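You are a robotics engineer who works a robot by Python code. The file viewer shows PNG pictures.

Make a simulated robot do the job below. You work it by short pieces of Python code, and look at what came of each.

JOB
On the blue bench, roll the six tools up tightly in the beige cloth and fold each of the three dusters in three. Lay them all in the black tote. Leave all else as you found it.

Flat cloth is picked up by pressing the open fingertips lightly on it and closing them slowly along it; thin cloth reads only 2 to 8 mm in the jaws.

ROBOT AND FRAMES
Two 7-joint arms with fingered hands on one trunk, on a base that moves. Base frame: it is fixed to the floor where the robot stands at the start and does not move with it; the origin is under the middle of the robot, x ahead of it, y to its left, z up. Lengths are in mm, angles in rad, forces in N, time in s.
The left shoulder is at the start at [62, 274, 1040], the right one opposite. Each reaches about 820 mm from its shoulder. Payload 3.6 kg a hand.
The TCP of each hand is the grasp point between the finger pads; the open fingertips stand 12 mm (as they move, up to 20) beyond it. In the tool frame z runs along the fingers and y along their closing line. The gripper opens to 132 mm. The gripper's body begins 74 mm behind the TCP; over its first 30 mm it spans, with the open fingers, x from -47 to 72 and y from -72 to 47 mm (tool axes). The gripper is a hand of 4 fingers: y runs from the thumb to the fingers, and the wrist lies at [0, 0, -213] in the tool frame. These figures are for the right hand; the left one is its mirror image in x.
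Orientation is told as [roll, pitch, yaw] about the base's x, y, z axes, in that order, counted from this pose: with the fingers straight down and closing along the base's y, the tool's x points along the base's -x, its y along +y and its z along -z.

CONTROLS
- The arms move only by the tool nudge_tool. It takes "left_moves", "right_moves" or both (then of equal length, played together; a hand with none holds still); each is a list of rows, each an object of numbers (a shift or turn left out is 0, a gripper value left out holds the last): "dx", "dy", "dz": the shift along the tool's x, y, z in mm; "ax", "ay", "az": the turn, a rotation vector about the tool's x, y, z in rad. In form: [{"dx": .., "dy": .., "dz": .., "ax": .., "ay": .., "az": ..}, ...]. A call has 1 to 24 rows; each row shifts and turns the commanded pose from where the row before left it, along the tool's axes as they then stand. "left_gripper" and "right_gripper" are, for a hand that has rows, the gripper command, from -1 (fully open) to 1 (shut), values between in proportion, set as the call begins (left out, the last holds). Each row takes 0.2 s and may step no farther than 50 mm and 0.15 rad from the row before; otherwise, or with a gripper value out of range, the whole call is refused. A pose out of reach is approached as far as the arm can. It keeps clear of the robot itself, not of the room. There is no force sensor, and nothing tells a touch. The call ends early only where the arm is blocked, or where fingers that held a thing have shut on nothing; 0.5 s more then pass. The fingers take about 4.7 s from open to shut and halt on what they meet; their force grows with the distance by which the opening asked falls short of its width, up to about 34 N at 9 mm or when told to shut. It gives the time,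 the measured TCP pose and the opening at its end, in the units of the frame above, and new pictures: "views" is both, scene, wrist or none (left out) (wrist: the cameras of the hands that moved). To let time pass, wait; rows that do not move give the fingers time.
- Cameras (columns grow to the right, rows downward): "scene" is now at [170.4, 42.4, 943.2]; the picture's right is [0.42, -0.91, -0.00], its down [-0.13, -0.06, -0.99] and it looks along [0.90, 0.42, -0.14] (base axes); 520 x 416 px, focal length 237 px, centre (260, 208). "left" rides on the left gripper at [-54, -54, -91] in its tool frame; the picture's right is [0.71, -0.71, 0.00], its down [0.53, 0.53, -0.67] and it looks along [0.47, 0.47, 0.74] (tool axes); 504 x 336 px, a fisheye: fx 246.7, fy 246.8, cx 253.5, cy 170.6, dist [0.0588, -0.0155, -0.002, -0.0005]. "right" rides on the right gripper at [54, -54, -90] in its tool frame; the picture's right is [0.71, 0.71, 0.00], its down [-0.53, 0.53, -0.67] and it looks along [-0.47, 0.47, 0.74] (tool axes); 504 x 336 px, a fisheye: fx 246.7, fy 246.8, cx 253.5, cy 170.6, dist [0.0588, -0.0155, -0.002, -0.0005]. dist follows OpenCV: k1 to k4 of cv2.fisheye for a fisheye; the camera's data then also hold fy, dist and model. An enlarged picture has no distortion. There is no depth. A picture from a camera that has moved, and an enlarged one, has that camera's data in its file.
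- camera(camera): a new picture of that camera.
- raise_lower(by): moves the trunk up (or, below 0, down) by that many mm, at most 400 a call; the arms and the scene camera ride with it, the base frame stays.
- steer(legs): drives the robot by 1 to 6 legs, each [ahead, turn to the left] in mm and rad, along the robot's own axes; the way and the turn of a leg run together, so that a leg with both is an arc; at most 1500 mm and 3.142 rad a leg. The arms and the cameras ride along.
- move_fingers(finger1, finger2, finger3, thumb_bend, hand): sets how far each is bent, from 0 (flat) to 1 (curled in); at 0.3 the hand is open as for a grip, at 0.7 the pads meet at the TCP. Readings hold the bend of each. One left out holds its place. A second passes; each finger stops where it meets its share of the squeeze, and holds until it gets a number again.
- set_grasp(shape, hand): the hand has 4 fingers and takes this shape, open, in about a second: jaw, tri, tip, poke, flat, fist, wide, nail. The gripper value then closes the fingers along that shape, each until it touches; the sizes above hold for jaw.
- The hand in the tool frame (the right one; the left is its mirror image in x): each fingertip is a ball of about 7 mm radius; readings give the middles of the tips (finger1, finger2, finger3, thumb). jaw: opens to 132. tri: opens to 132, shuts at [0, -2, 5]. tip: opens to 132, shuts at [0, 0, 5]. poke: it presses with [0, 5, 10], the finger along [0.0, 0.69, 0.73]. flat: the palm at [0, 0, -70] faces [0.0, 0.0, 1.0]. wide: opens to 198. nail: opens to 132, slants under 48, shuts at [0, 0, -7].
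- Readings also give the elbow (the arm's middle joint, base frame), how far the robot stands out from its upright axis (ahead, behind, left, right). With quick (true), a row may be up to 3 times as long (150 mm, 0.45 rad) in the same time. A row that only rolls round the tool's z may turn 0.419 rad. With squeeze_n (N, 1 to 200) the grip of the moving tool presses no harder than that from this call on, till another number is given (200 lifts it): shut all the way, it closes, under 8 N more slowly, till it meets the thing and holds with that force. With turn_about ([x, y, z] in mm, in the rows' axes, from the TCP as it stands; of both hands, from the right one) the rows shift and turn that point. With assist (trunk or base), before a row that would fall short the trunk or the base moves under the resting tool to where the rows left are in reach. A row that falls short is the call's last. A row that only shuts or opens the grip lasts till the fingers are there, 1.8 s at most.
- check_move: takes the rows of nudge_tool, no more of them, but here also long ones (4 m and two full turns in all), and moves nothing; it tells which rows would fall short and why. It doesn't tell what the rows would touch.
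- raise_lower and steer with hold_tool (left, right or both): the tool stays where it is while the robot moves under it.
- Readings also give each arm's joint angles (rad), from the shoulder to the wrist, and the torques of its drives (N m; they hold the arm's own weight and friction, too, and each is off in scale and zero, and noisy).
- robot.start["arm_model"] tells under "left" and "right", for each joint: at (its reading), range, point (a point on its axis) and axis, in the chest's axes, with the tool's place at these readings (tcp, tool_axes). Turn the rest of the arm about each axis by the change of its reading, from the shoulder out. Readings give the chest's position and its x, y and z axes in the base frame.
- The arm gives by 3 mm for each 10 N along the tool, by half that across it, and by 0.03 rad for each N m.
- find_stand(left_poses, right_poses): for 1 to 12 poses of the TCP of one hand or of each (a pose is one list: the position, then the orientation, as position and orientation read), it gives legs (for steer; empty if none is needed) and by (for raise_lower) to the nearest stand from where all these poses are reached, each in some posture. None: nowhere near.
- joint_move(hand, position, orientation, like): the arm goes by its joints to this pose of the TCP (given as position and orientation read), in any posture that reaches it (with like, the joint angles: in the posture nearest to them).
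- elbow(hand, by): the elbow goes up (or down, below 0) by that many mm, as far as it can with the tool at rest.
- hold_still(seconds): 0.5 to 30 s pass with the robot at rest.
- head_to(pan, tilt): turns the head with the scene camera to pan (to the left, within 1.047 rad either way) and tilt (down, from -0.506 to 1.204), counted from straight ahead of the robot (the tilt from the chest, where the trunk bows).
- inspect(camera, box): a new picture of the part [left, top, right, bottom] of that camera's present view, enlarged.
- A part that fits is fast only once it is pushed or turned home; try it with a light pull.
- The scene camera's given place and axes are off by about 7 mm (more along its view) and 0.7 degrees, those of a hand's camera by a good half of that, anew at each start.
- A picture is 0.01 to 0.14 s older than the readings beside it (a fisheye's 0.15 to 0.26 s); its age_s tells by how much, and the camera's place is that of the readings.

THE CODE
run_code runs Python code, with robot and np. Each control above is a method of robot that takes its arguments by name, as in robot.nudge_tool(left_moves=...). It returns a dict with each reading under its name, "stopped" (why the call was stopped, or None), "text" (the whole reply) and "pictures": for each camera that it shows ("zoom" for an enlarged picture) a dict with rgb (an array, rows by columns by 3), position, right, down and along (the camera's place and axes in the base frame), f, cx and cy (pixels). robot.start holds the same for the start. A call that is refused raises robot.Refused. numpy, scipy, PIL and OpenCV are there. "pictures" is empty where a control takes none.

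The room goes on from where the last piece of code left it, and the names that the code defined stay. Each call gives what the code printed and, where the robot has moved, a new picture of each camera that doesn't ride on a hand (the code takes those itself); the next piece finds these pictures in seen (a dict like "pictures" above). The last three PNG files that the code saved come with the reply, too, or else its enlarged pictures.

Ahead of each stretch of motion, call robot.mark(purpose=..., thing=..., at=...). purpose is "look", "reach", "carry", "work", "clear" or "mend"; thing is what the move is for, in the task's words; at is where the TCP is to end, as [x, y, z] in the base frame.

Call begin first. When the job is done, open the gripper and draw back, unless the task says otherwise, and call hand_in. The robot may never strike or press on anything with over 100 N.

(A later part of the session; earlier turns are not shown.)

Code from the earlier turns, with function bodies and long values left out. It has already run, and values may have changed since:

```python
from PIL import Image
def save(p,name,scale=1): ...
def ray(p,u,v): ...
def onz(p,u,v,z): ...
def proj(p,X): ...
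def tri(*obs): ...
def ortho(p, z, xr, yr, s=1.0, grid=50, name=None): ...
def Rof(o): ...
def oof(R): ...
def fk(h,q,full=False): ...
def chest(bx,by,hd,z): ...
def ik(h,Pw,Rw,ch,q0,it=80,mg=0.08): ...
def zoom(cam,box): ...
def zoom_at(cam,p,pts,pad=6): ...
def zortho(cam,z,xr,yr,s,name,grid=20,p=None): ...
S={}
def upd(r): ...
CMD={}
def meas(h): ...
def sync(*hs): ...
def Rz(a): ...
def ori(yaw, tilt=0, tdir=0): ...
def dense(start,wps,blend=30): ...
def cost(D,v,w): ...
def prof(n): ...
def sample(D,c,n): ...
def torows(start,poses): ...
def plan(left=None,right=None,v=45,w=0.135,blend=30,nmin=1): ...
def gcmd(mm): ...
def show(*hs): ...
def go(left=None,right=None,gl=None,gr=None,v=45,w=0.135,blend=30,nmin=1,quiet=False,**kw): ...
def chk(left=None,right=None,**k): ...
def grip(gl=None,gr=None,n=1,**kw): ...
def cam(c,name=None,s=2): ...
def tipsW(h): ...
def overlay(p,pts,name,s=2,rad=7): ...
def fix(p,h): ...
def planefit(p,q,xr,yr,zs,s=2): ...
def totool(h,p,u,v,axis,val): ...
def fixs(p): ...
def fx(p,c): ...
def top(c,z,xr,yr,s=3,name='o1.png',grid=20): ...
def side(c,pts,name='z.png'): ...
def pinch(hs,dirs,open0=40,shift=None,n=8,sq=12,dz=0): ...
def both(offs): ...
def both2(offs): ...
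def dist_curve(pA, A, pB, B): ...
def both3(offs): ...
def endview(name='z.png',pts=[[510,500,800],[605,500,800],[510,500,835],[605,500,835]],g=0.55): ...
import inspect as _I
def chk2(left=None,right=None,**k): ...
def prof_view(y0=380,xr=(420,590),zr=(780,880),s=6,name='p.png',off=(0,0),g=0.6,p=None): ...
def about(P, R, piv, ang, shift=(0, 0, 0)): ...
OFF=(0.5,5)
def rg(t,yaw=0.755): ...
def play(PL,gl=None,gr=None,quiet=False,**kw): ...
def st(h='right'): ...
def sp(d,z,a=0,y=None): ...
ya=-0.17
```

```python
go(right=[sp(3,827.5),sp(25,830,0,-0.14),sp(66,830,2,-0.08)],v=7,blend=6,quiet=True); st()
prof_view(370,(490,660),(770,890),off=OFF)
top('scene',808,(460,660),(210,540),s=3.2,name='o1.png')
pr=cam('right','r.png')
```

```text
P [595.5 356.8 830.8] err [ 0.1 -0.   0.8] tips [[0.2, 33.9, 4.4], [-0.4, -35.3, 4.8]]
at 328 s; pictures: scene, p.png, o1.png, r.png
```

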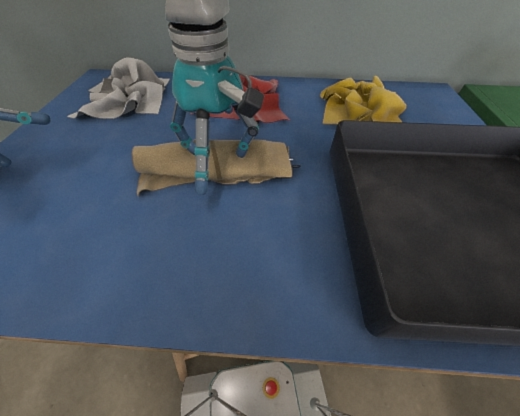

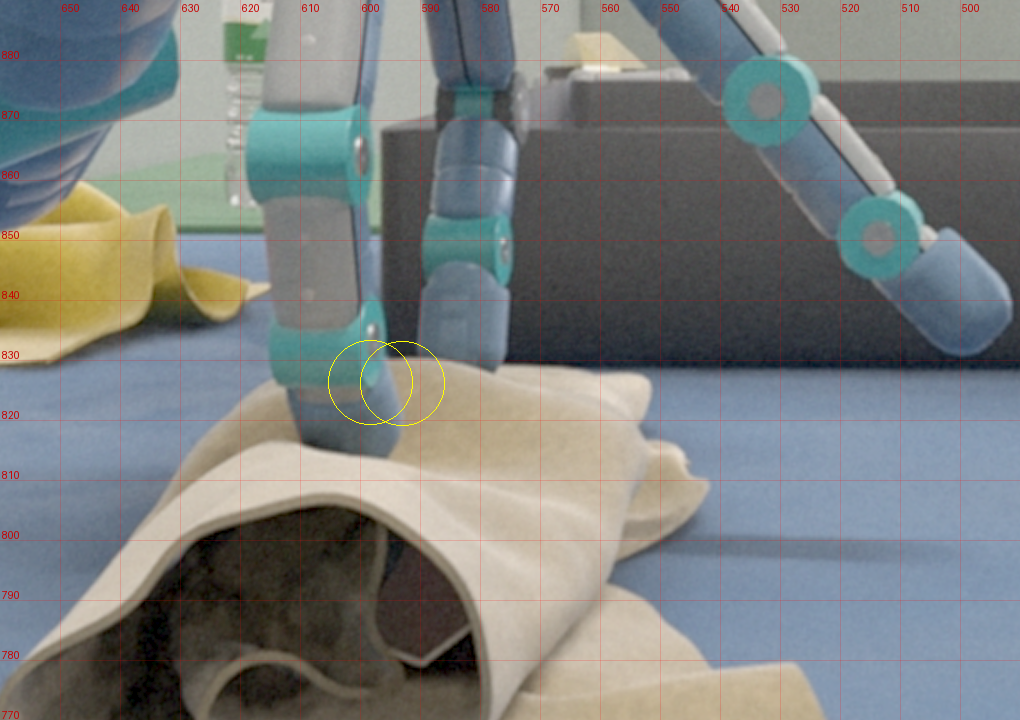

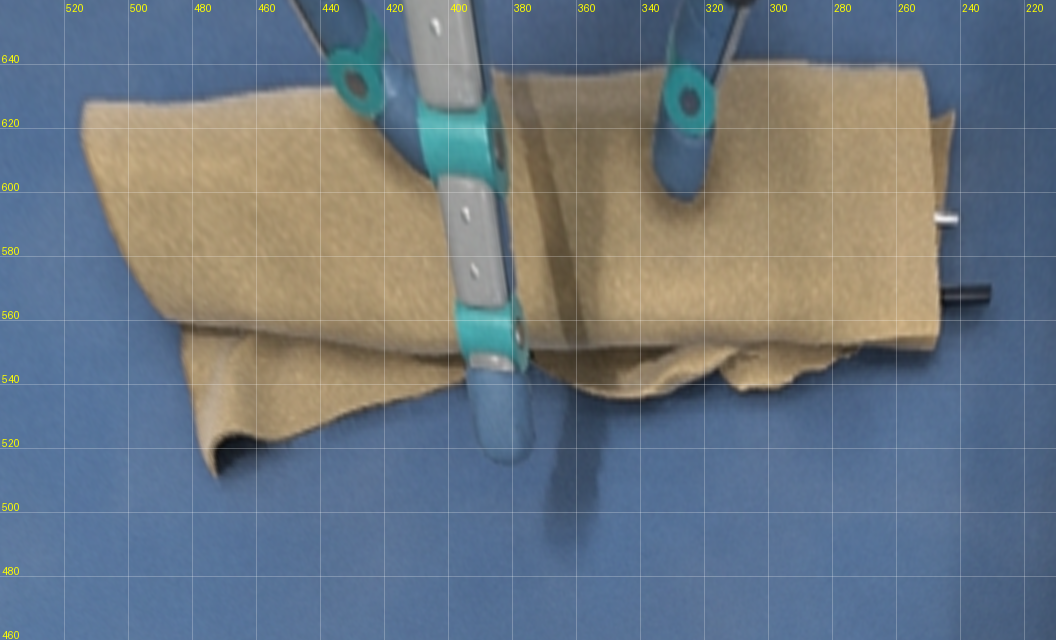

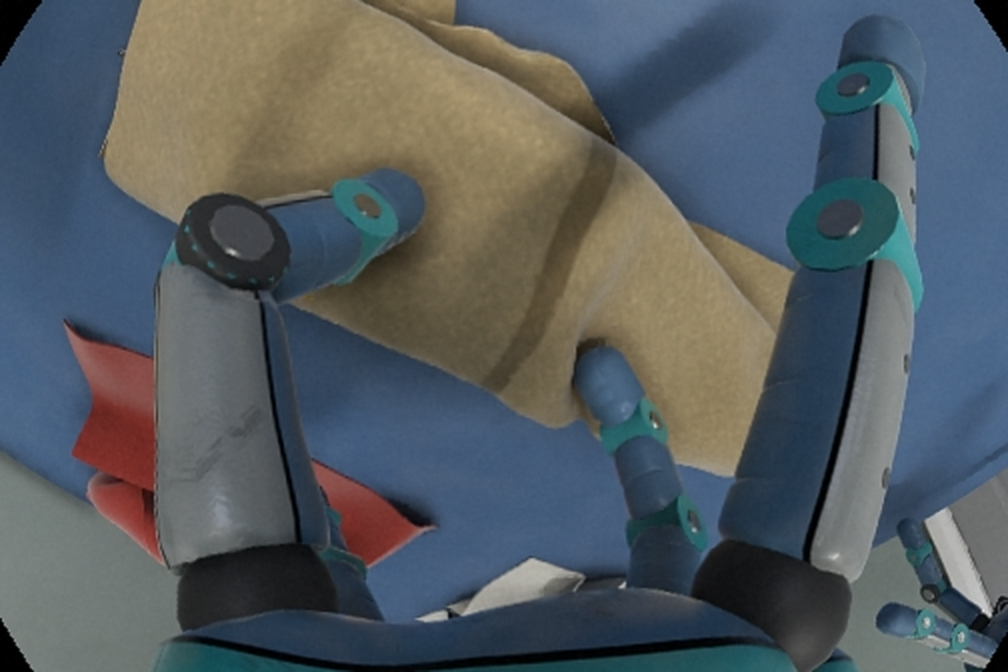

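```python
P0=CMD['right'][0]*np.array([1,1,0]); ya=-0.04; nn=np.array([np.cos(ya),np.sin(ya),0]); aa=np.array([-np.sin(ya),np.cos(ya),0])
W=[sp(20,831),sp(52,829)]
print(chk2(None,W,v=7))
go(right=W,v=7,blend=6,quiet=True); st()
prof_view(370,(510,680),(770,890),off=OFF)
top('scene',804,(490,690),(210,540),s=3.2,name='o1.png')
pr=cam('right','r.png')
```

```text
every row is in reach
P [647.3 354.7 828.6] err [-0.  -0.  -0.4] tips [[0.2, 33.9, 4.4], [-0.4, -35.3, 4.8]]
at 330 s; pictures: scene, p.png, o1.png, r.png
```

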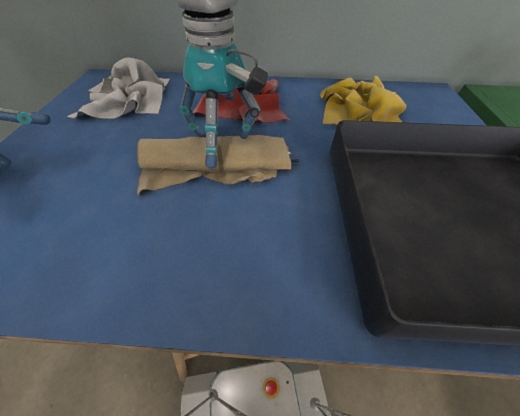

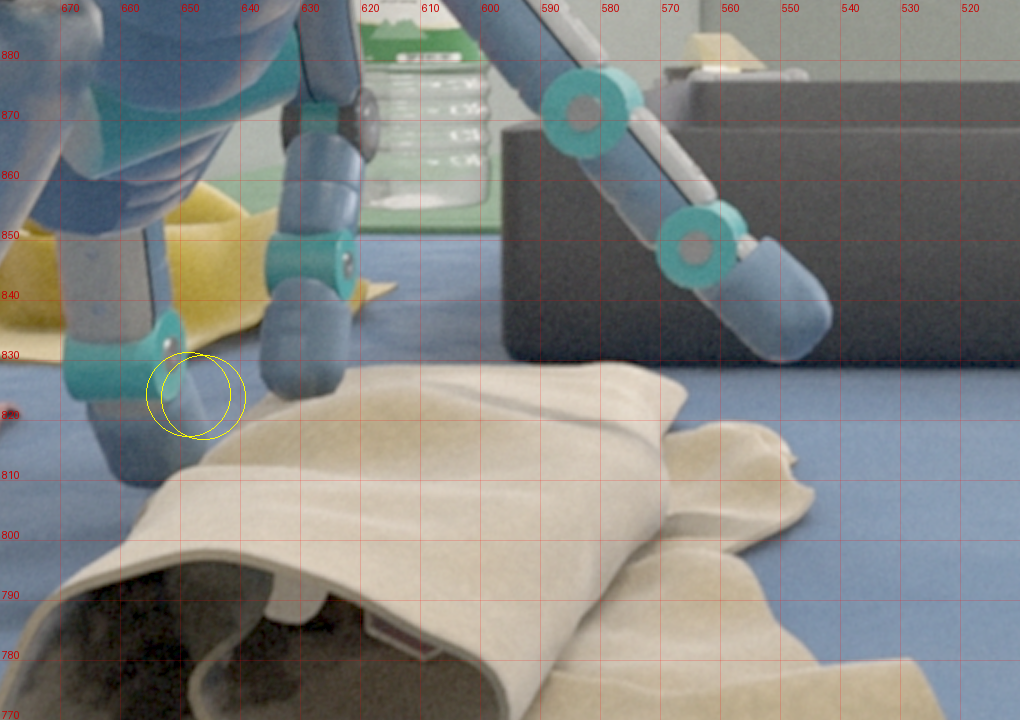

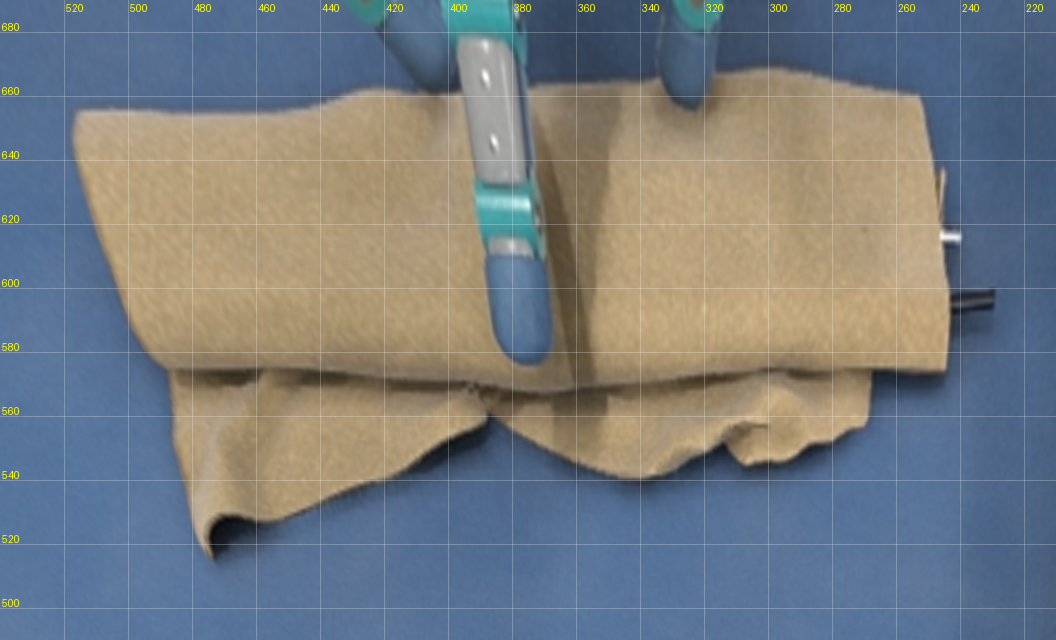

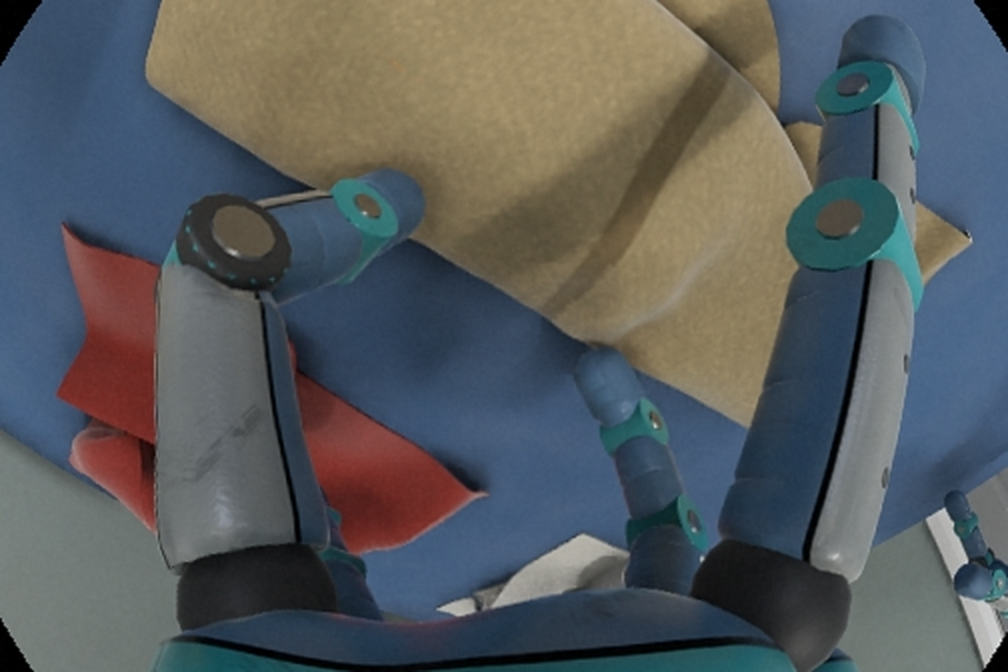

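```python
robot.mark(purpose='reach',thing='rolled tools',at=[562,347,840])
W=[(np.array([640,355,865.]),ori(0.1)),(np.array([590,350,870.]),ori(1.1,0.15,0)),(np.array([560,347,852.]),ori(1.57,0.3,0))]
print(chk2(None,W))
go(right=W,v=30,quiet=True)
upd(robot.move_fingers(hand='right',finger1=0.5,finger3=0.5,finger2=0.68,thumb_bend=0.05))
go(right=[(np.array([561,347,830.]),ori(1.57,0.3,0))],v=12,quiet=True)
print(S['right_bend'],S['right_fingertips'],tipsW('right').round(1))
prof_view(347,(490,660),(770,890),off=OFF)
top('scene',803,(490,690),(210,540),s=3.2,name='o1.png')
pr=fix(cam('right','r.png'),'right')
```

```text
every row is in reach
[0.38, 0.68, 0.39, 0.33] [[58.5, -0.8, 9.1], [0.1, 10.0, 5.0], [-56.7, -0.4, 8.9], [-0.1, -88.7, -6.0]] [[564.3 288.7 821.2]
 [552.7 347.1 822.1]
 [563.8 403.9 821.5]
 [643.7 347.3 861.9]]
at 336 s; pictures: scene, p.png, o1.png, r.png
```

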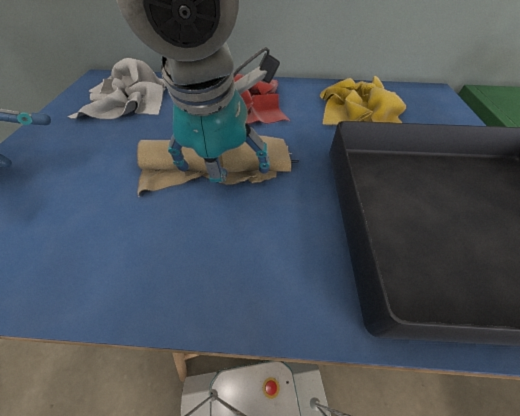

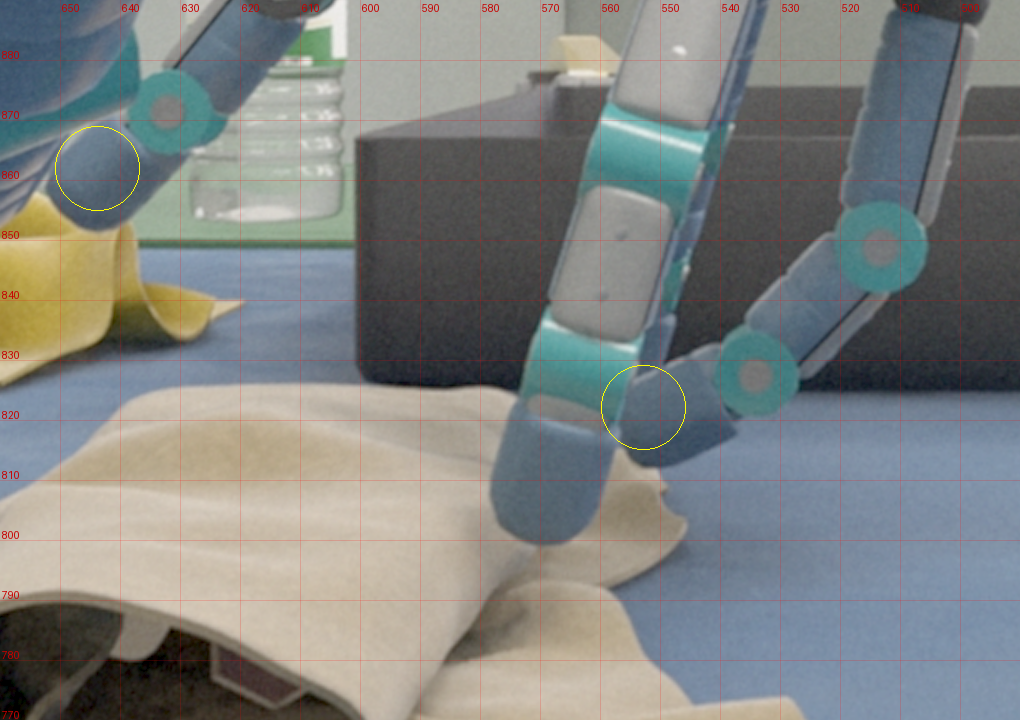

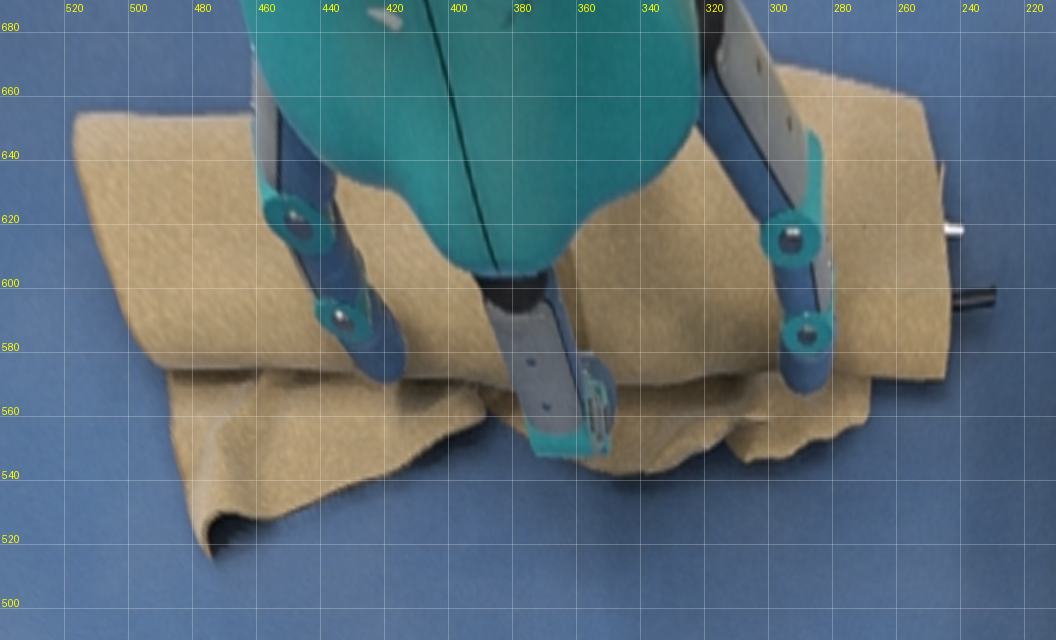

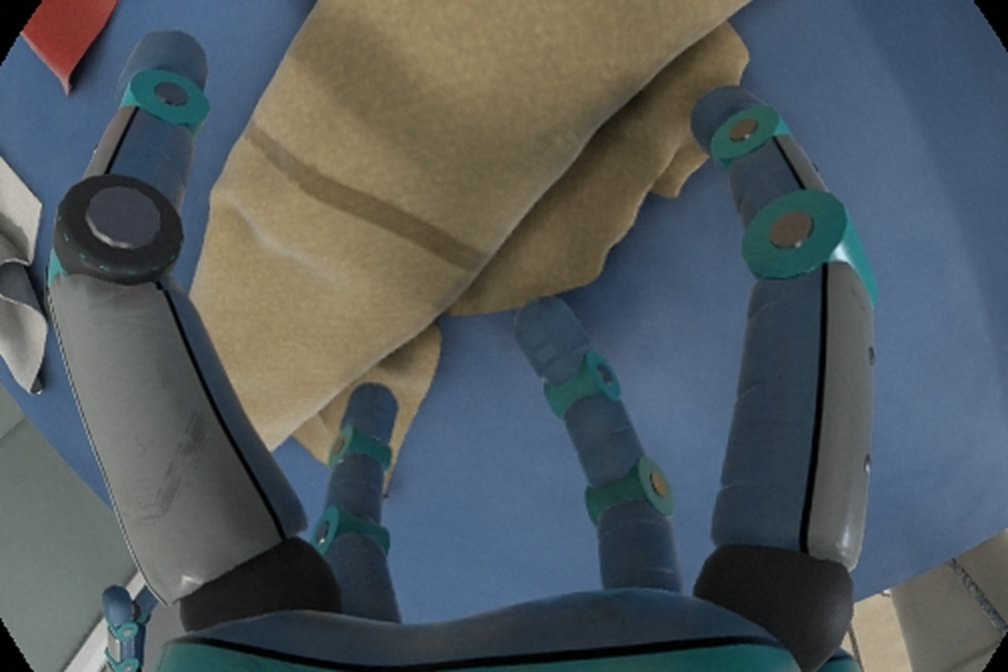

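```python
upd(robot.hold_still(seconds=1.0))
print(S['right_bend'],S['right_fingertips'],tipsW('right').round(1))
```

```text
[0.43, 0.68, 0.46, 0.25] [[51.3, -0.2, 9.4], [0.1, 10.0, 5.0], [-46.0, -0.2, 7.5], [-0.1, -99.7, -12.4]] [[564.1 296.  821.2]
 [552.9 347.2 822.5]
 [563.3 393.3 823.2]
 [652.5 347.5 871.7]]
at 337 s; pictures: scene
```

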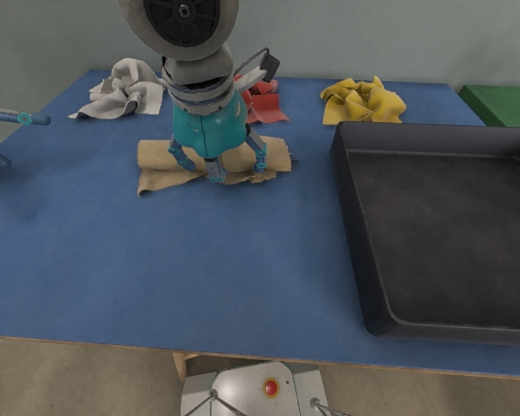

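```python
robot.mark(purpose='work',thing='rolled tools',at=[564,346,815])
def st4(h='right'):
    P=meas(h)[0]; print('P',P.round(1),'err',(P-CMD[h][0]).round(1),'bend',S[h+'_bend']); print(tipsW(h).round(1).tolist())
go(right=[(np.array([559,346,821.]),ori(1.57,0.3,0)),(np.array([564,346,815.5]),ori(1.57,0.3,0))],v=3,blend=4,quiet=True); st4()
prof_view(347,(490,660),(770,890),off=OFF)
pr=fix(cam('right','r.png'),'right')
```

```text
P [563.9 346.1 816. ] err [-0.1  0.1  0.5] bend [0.5, 0.68, 0.5, 0.18]
[[565.8, 306.4, 811.2], [555.8, 346.0, 808.3], [565.1, 385.6, 810.2], [656.3, 345.5, 860.6]]
at 338 s; pictures: scene, p.png, r.png
```

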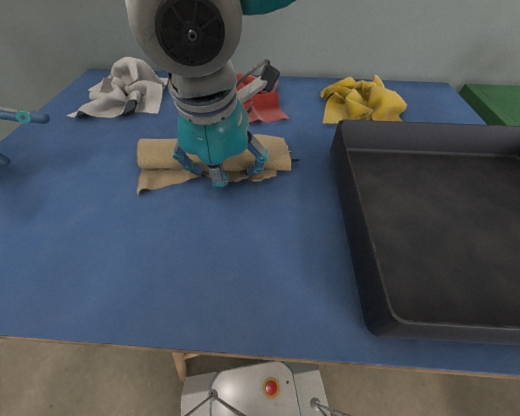

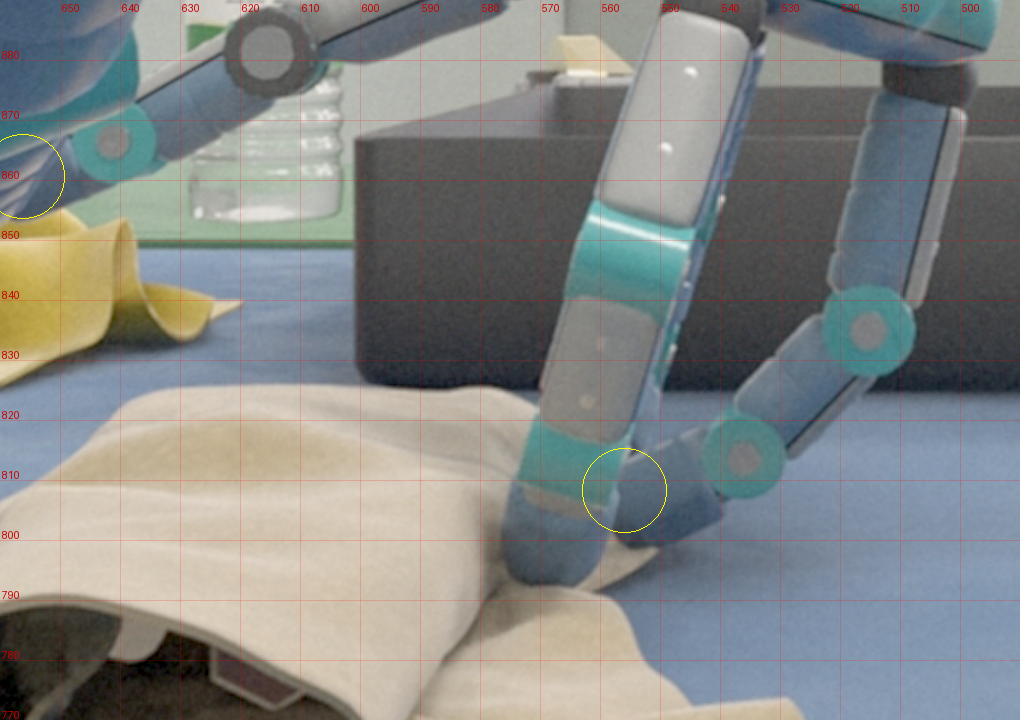

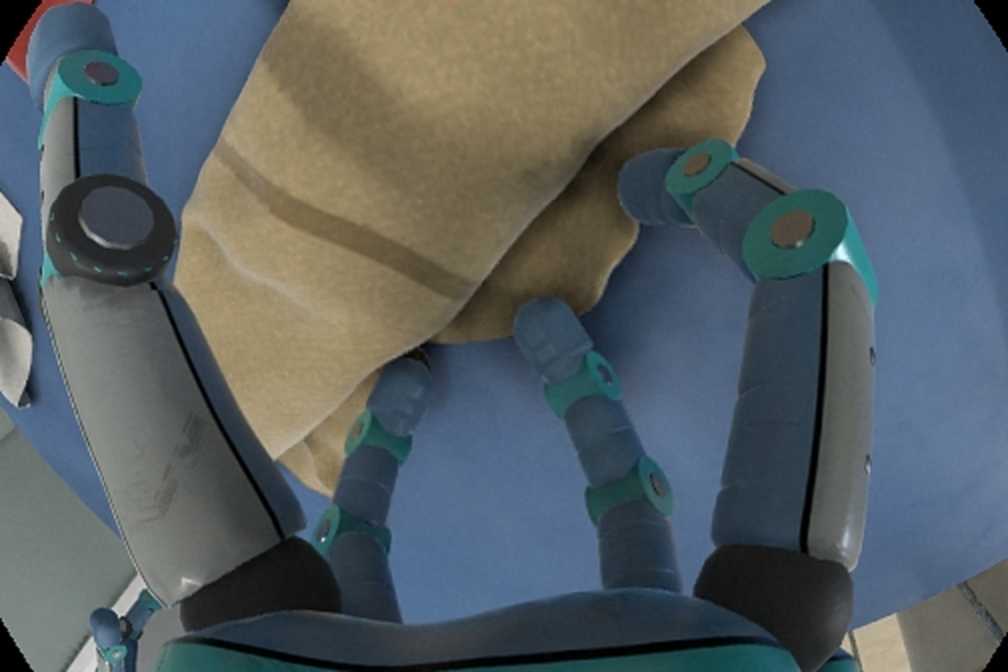

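```python
go(right=[(np.array([565,346,818.]),ori(1.57,0.3,0)),(np.array([571,345,817.5]),ori(1.57,0.3,0)),(np.array([571,345,813.3]),ori(1.57,0.3,0))],v=3,blend=2,quiet=True); st4()
pr=fix(cam('right','r0.png'),'right')
upd(robot.move_fingers(hand='right',finger2=0.6))
st4()
prof_view(347,(490,660),(770,890),off=OFF)
pr=fix(cam('right','r.png'),'right')
```

```text
P [570.7 345.6 813.9] err [-0.3  0.6  0.6] bend [0.5, 0.68, 0.5, 0.18]
[[572.7, 305.9, 809.0], [562.6, 345.5, 806.2], [571.6, 385.9, 809.1], [663.1, 345.1, 858.5]]
P [570.8 345.6 814.1] err [-0.2  0.6  0.8] bend [0.5, 0.64, 0.5, 0.18]
[[572.8, 305.9, 809.2], [555.3, 346.0, 804.7], [571.7, 385.9, 809.3], [663.2, 345.1, 858.7]]
at 341 s; pictures: scene, r0.png, p.png, r.png
```

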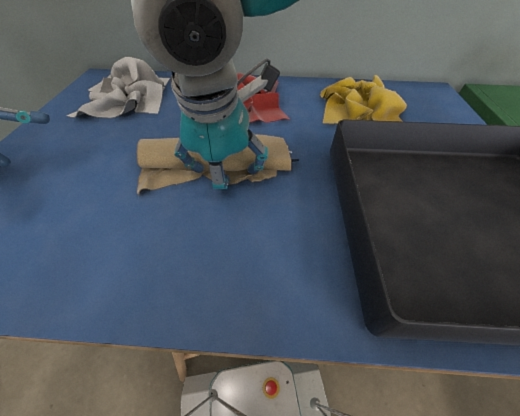

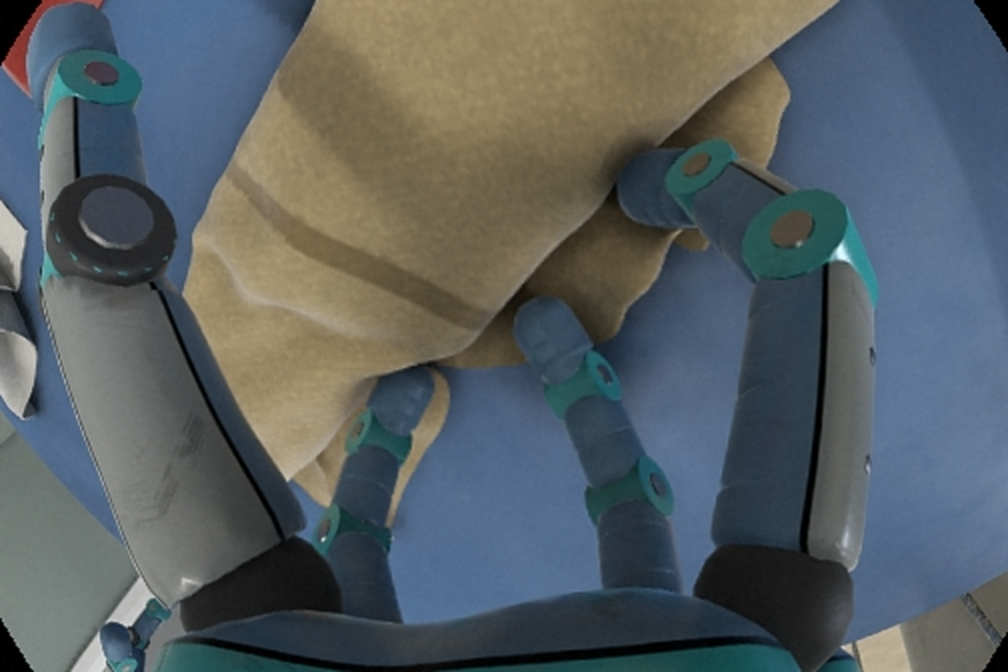

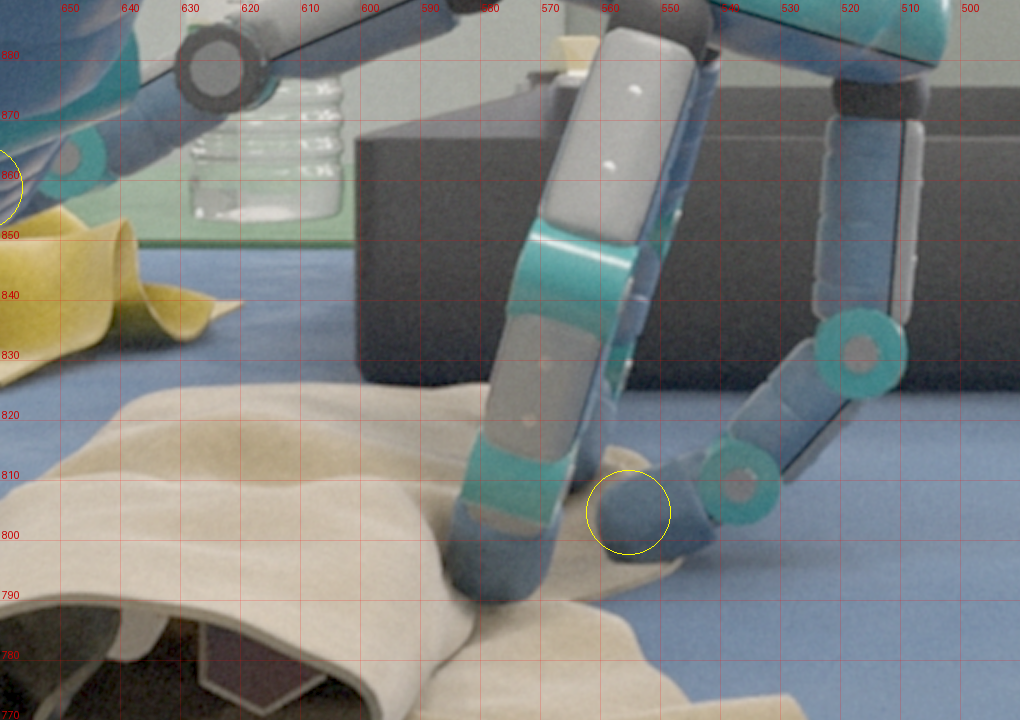

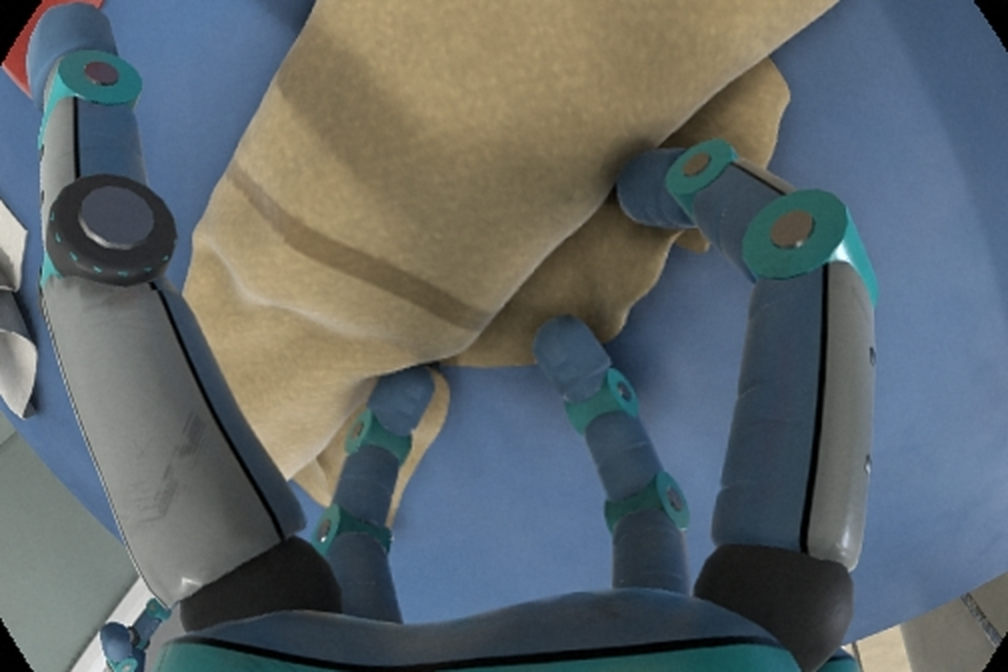

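```python
upd(robot.move_fingers(hand='right',finger2=0.66))
go(right=[(np.array([575,344,814.]),ori(1.57,0.3,0)),(np.array([575.5,344,810.8]),ori(1.57,0.3,0))],v=2,blend=1,quiet=True); st4()
prof_view(347,(490,660),(770,890),off=OFF)
pr=fix(cam('right','r.png'),'right')
```

```text
P [574.8 344.5 812.9] err [-0.7  0.5  2.1] bend [0.5, 0.67, 0.5, 0.18]
[[576.8, 304.8, 808.0], [564.0, 344.9, 805.5], [575.7, 384.8, 808.1], [667.2, 344.0, 857.5]]
at 343 s; pictures: scene, p.png, r.png
```

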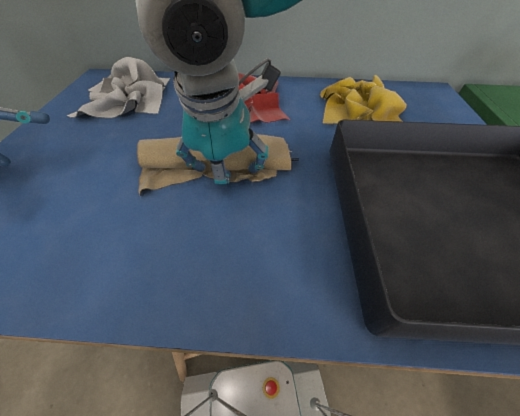

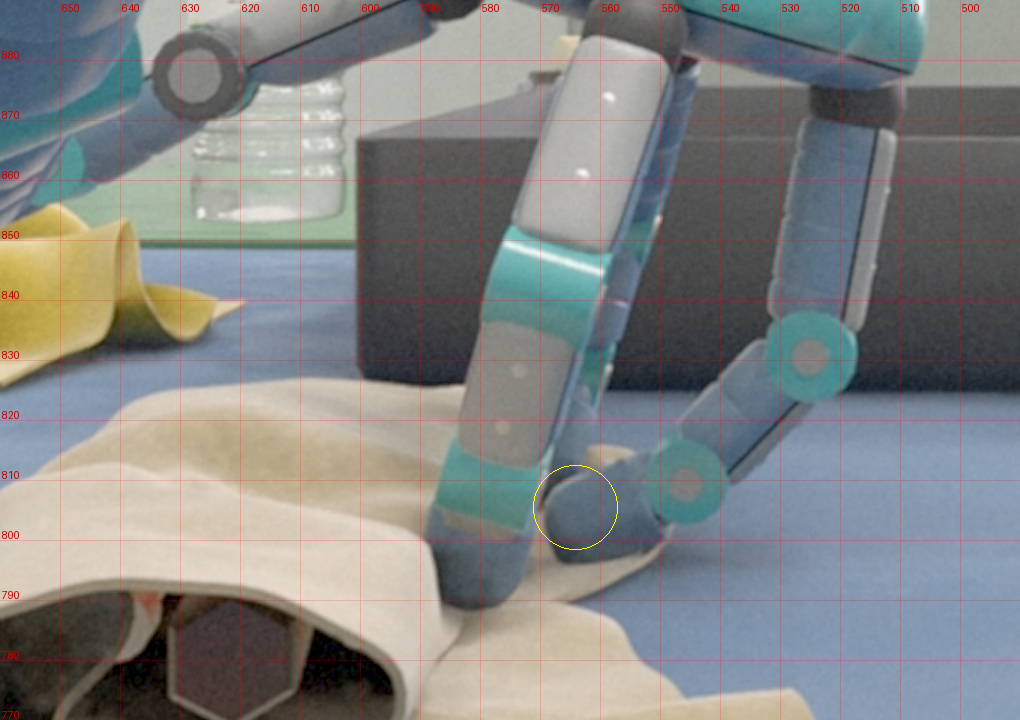

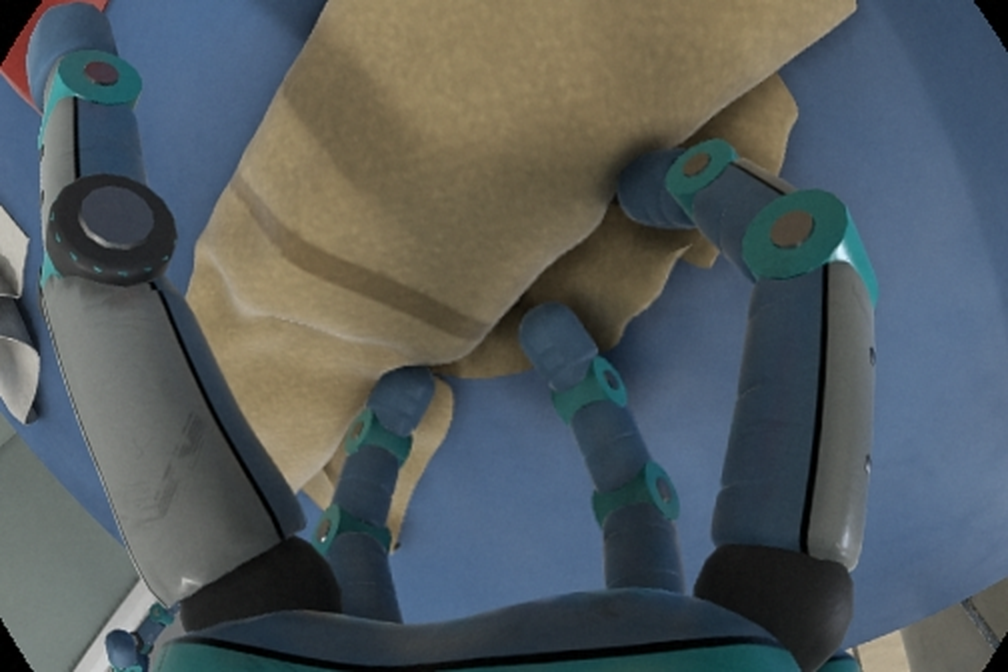

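```python
upd(robot.move_fingers(hand='right',finger2=0.58))
st4()
pr=fix(cam('right','r0.png'),'right')
P,R=CMD['right']
go(right=[about(P,R,[577,344,808],-0.1)],nmin=3,quiet=True); st4()
prof_view(347,(490,660),(770,890),off=OFF)
pr=fix(cam('right','r.png'),'right')
```

```text
P [575.5 344.7 813. ] err [0.  0.7 2.2] bend [0.5, 0.64, 0.5, 0.18]
[[577.5, 305.0, 808.0], [557.7, 345.1, 804.9], [576.4, 385.0, 808.3], [667.8, 344.1, 857.8]]
P [576.7 344.7 813. ] err [0.9 0.7 2.1] bend [0.5, 0.61, 0.5, 0.18]
[[578.1, 305.0, 807.8], [555.8, 345.2, 805.4], [577.2, 384.3, 807.9], [673.1, 344.0, 848.1]]
at 345 s; pictures: scene, r0.png, p.png, r.png
```

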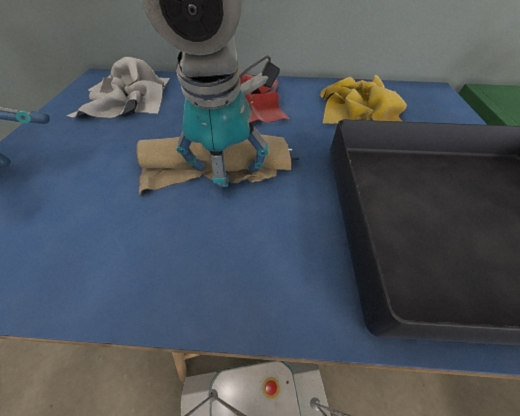

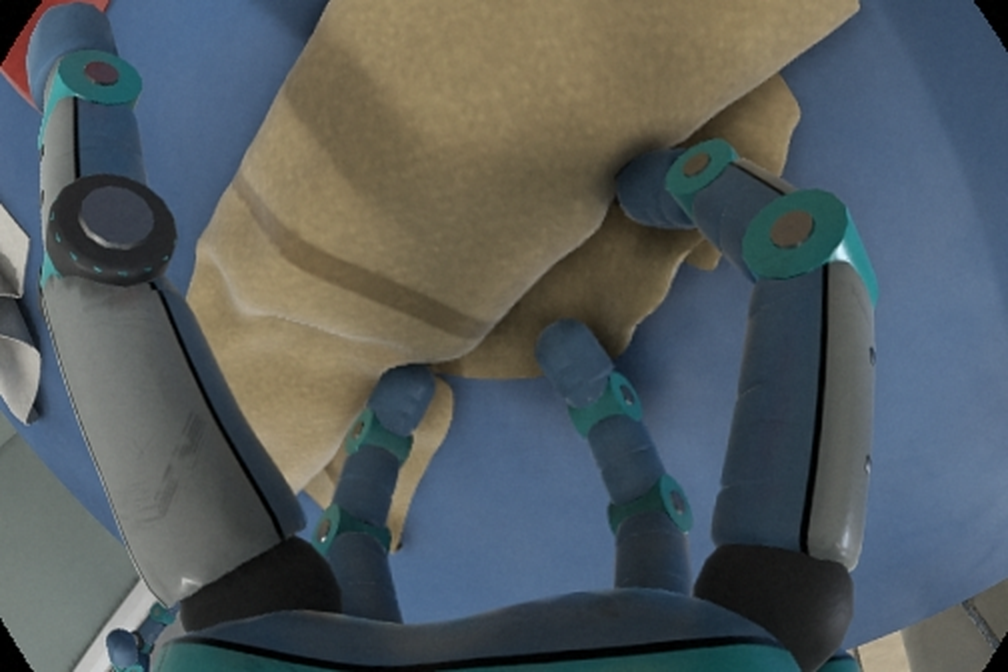

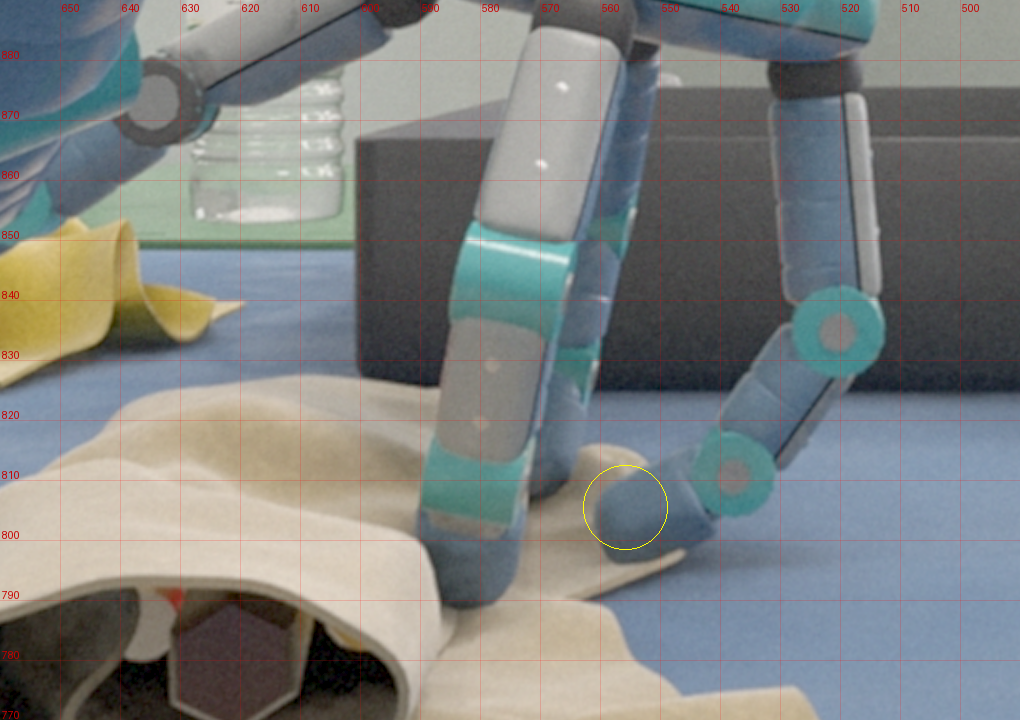

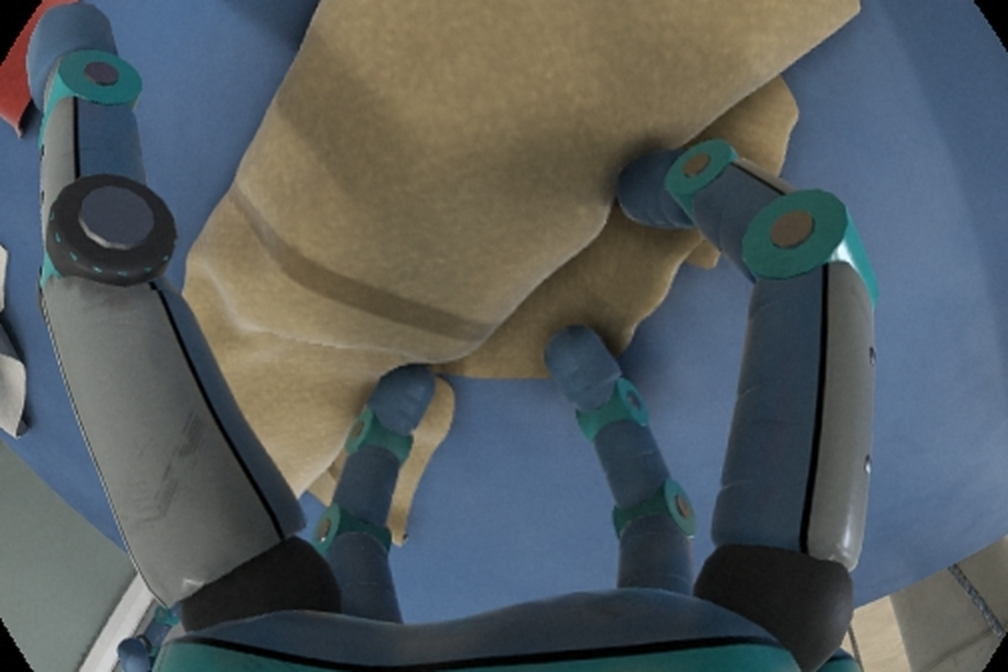

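```python
robot.mark(purpose='reach',thing='beige cloth',at=[548,452,815])
go(right=[(np.array([576,344,816.]),ori(1.57,0.3,0))],nmin=2,quiet=True)
upd(robot.move_fingers(hand='right',finger2=0.71,finger1=0.58))
Rp=ori(0.75,0.3,-1.57)
Lw=[(np.array([520,590,870.]),ori(1.6,0.35,-1.6)),(np.array([542,490,858.]),ori(0.9,0.3,-1.57)),(np.array([547,455,840.]),Rp),(np.array([548,453,824.]),Rp)]
print(chk2(Lw,None))
go(left=Lw,gl=6,v=25,blend=15,quiet=True); st4('left'); st4()
top('scene',803,(490,690),(210,540),s=3.2,name='o1.png')
pl=cam('left'); pr=cam('right')
I=np.concatenate([pl['rgb'],pr['rgb']],0)
Image.fromarray(I).resize((1008,1344),Image.LANCZOS).save('lr.png')
```

```text
every row is in reach
P [548.2 453.3 823.5] err [ 0.2  0.3 -0.5] bend [0.04, 0.68, 0.05, 0.68]
[[618.5, 519.2, 813.7], [541.0, 459.1, 816.4], [479.2, 392.8, 852.7], [554.8, 445.0, 820.6]]
P [575.8 344.5 816.6] err [-0.2  0.5  0.6] bend [0.57, 0.71, 0.5, 0.18]
[[577.3, 316.1, 811.1], [571.5, 344.2, 811.0], [577.2, 384.9, 811.3], [668.5, 344.0, 860.7]]
at 351 s; pictures: scene, o1.png, lr.png
```

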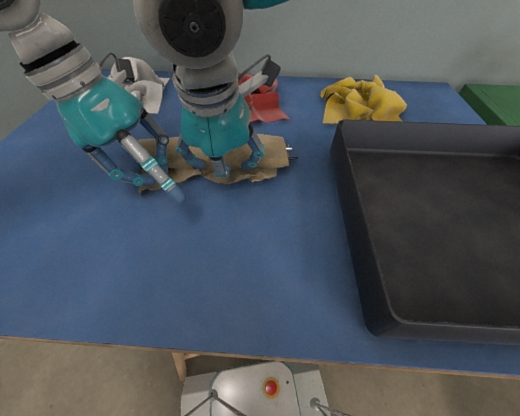

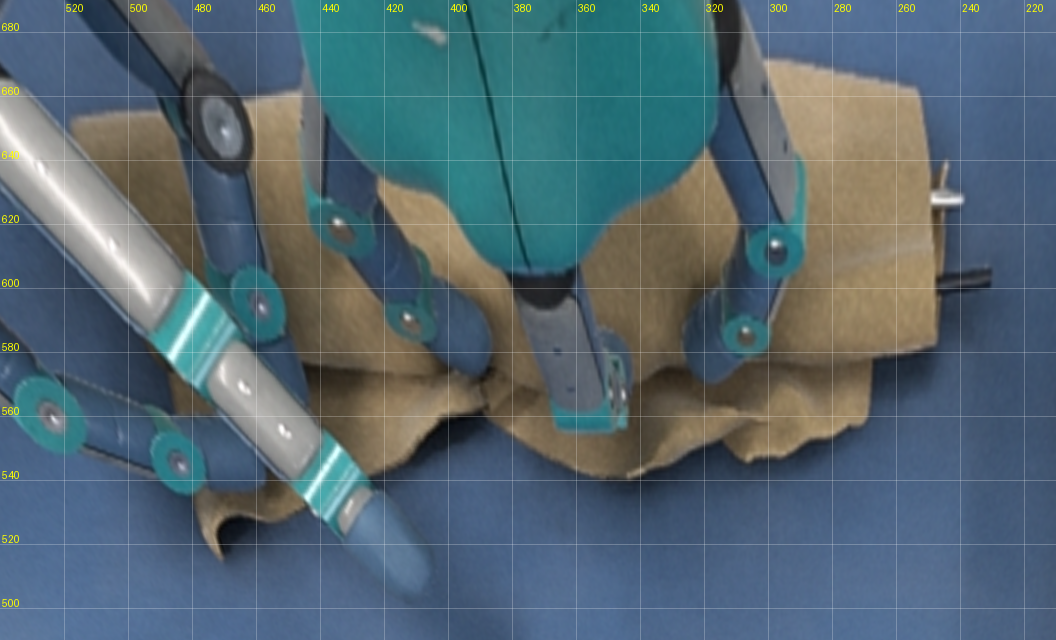

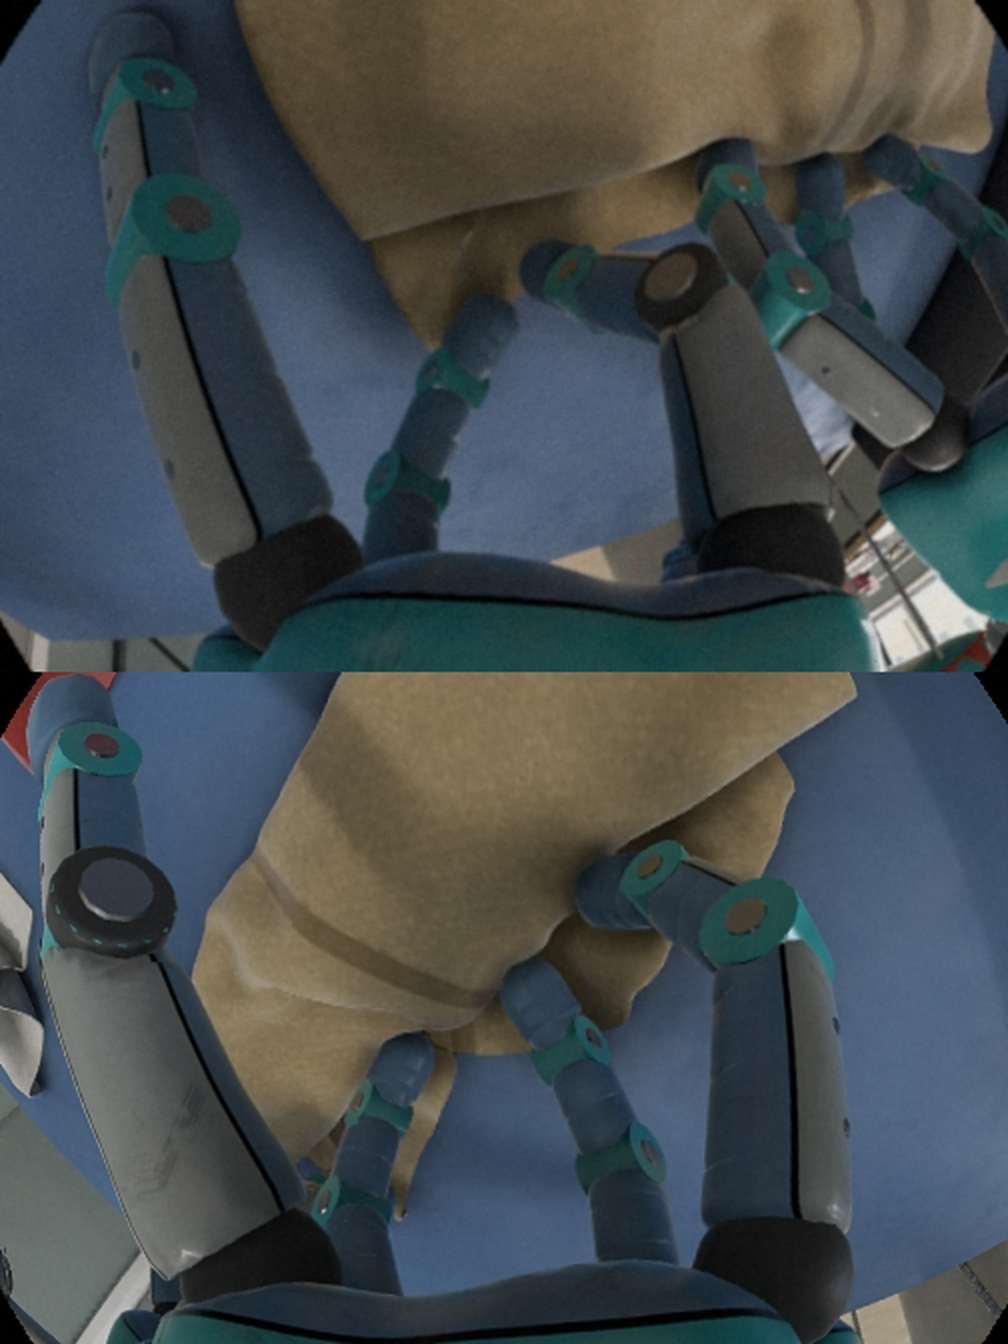

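```python
Rp=ori(0.9,0.15,-1.57)
robot.mark(purpose='work',thing='beige cloth',at=[554,459,814])
go(left=[(np.array([554,459,822.]),Rp),(np.array([554,459,813.5]),Rp)],v=5,blend=3,quiet=True); st4('left')
```

```text
P [553.6 459.2 815.3] err [-0.4  0.2  1.8] bend [0.04, 0.69, 0.05, 0.68]
[[613.6, 535.2, 814.3], [546.5, 464.8, 810.1], [494.9, 385.8, 836.3], [561.2, 452.5, 811.1]]
at 352 s; pictures: scene
```

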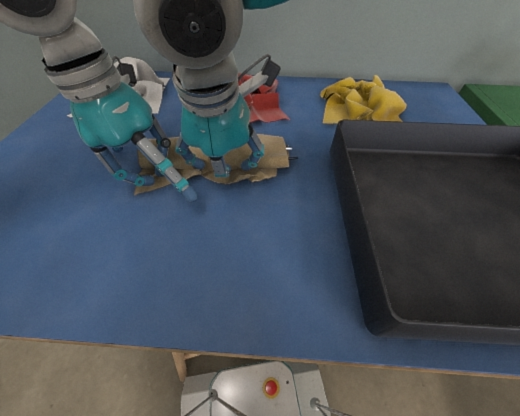

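```python
robot.mark(purpose='work',thing='rolled tools',at=[610,344,812])
def rnow(): return S['right_fingertips'][1][1]
def cinch(n,rate=8.5,drift=1.0,zt=802.8,lead=2.5):
    r0=rnow()+lead; x0=tipsW('right')[1][0]-lead; PL=[]
    for i in range(n):
        tt=0.2*(i+1); r=r0+rate*tt; c=4.5+3.5*(r-13)/60; t=min(0.3,np.arcsin(min(0.9,c/(r+3))))
        PL.append((np.array([x0+drift*tt+r*np.cos(t)-5*np.sin(t),344.,zt+r*np.sin(t)+5*np.cos(t)]),ori(1.57,t,0)))
    play({'right':PL},quiet=True)
upd(robot.move_fingers(hand='right',finger2=0.3)); print(S['time'],rnow())
cinch(12); print(S['time'],rnow())
upd(robot.move_fingers(hand='right',finger2=round(S['right_bend'][1]-0.01,2))) if False else None
r1=rnow(); st4()
pr=cam('right','r.png')
```

```text
353.6 17.6
356.8 37.0
P [599.5 344.6 817.8] err [-1.7  0.6  4.4] bend [0.57, 0.51, 0.5, 0.18]
[[599.9, 317.2, 812.4], [564.0, 345.5, 804.5], [599.2, 384.3, 813.7], [698.0, 344.2, 846.7]]
at 357 s; pictures: scene, r.png
```

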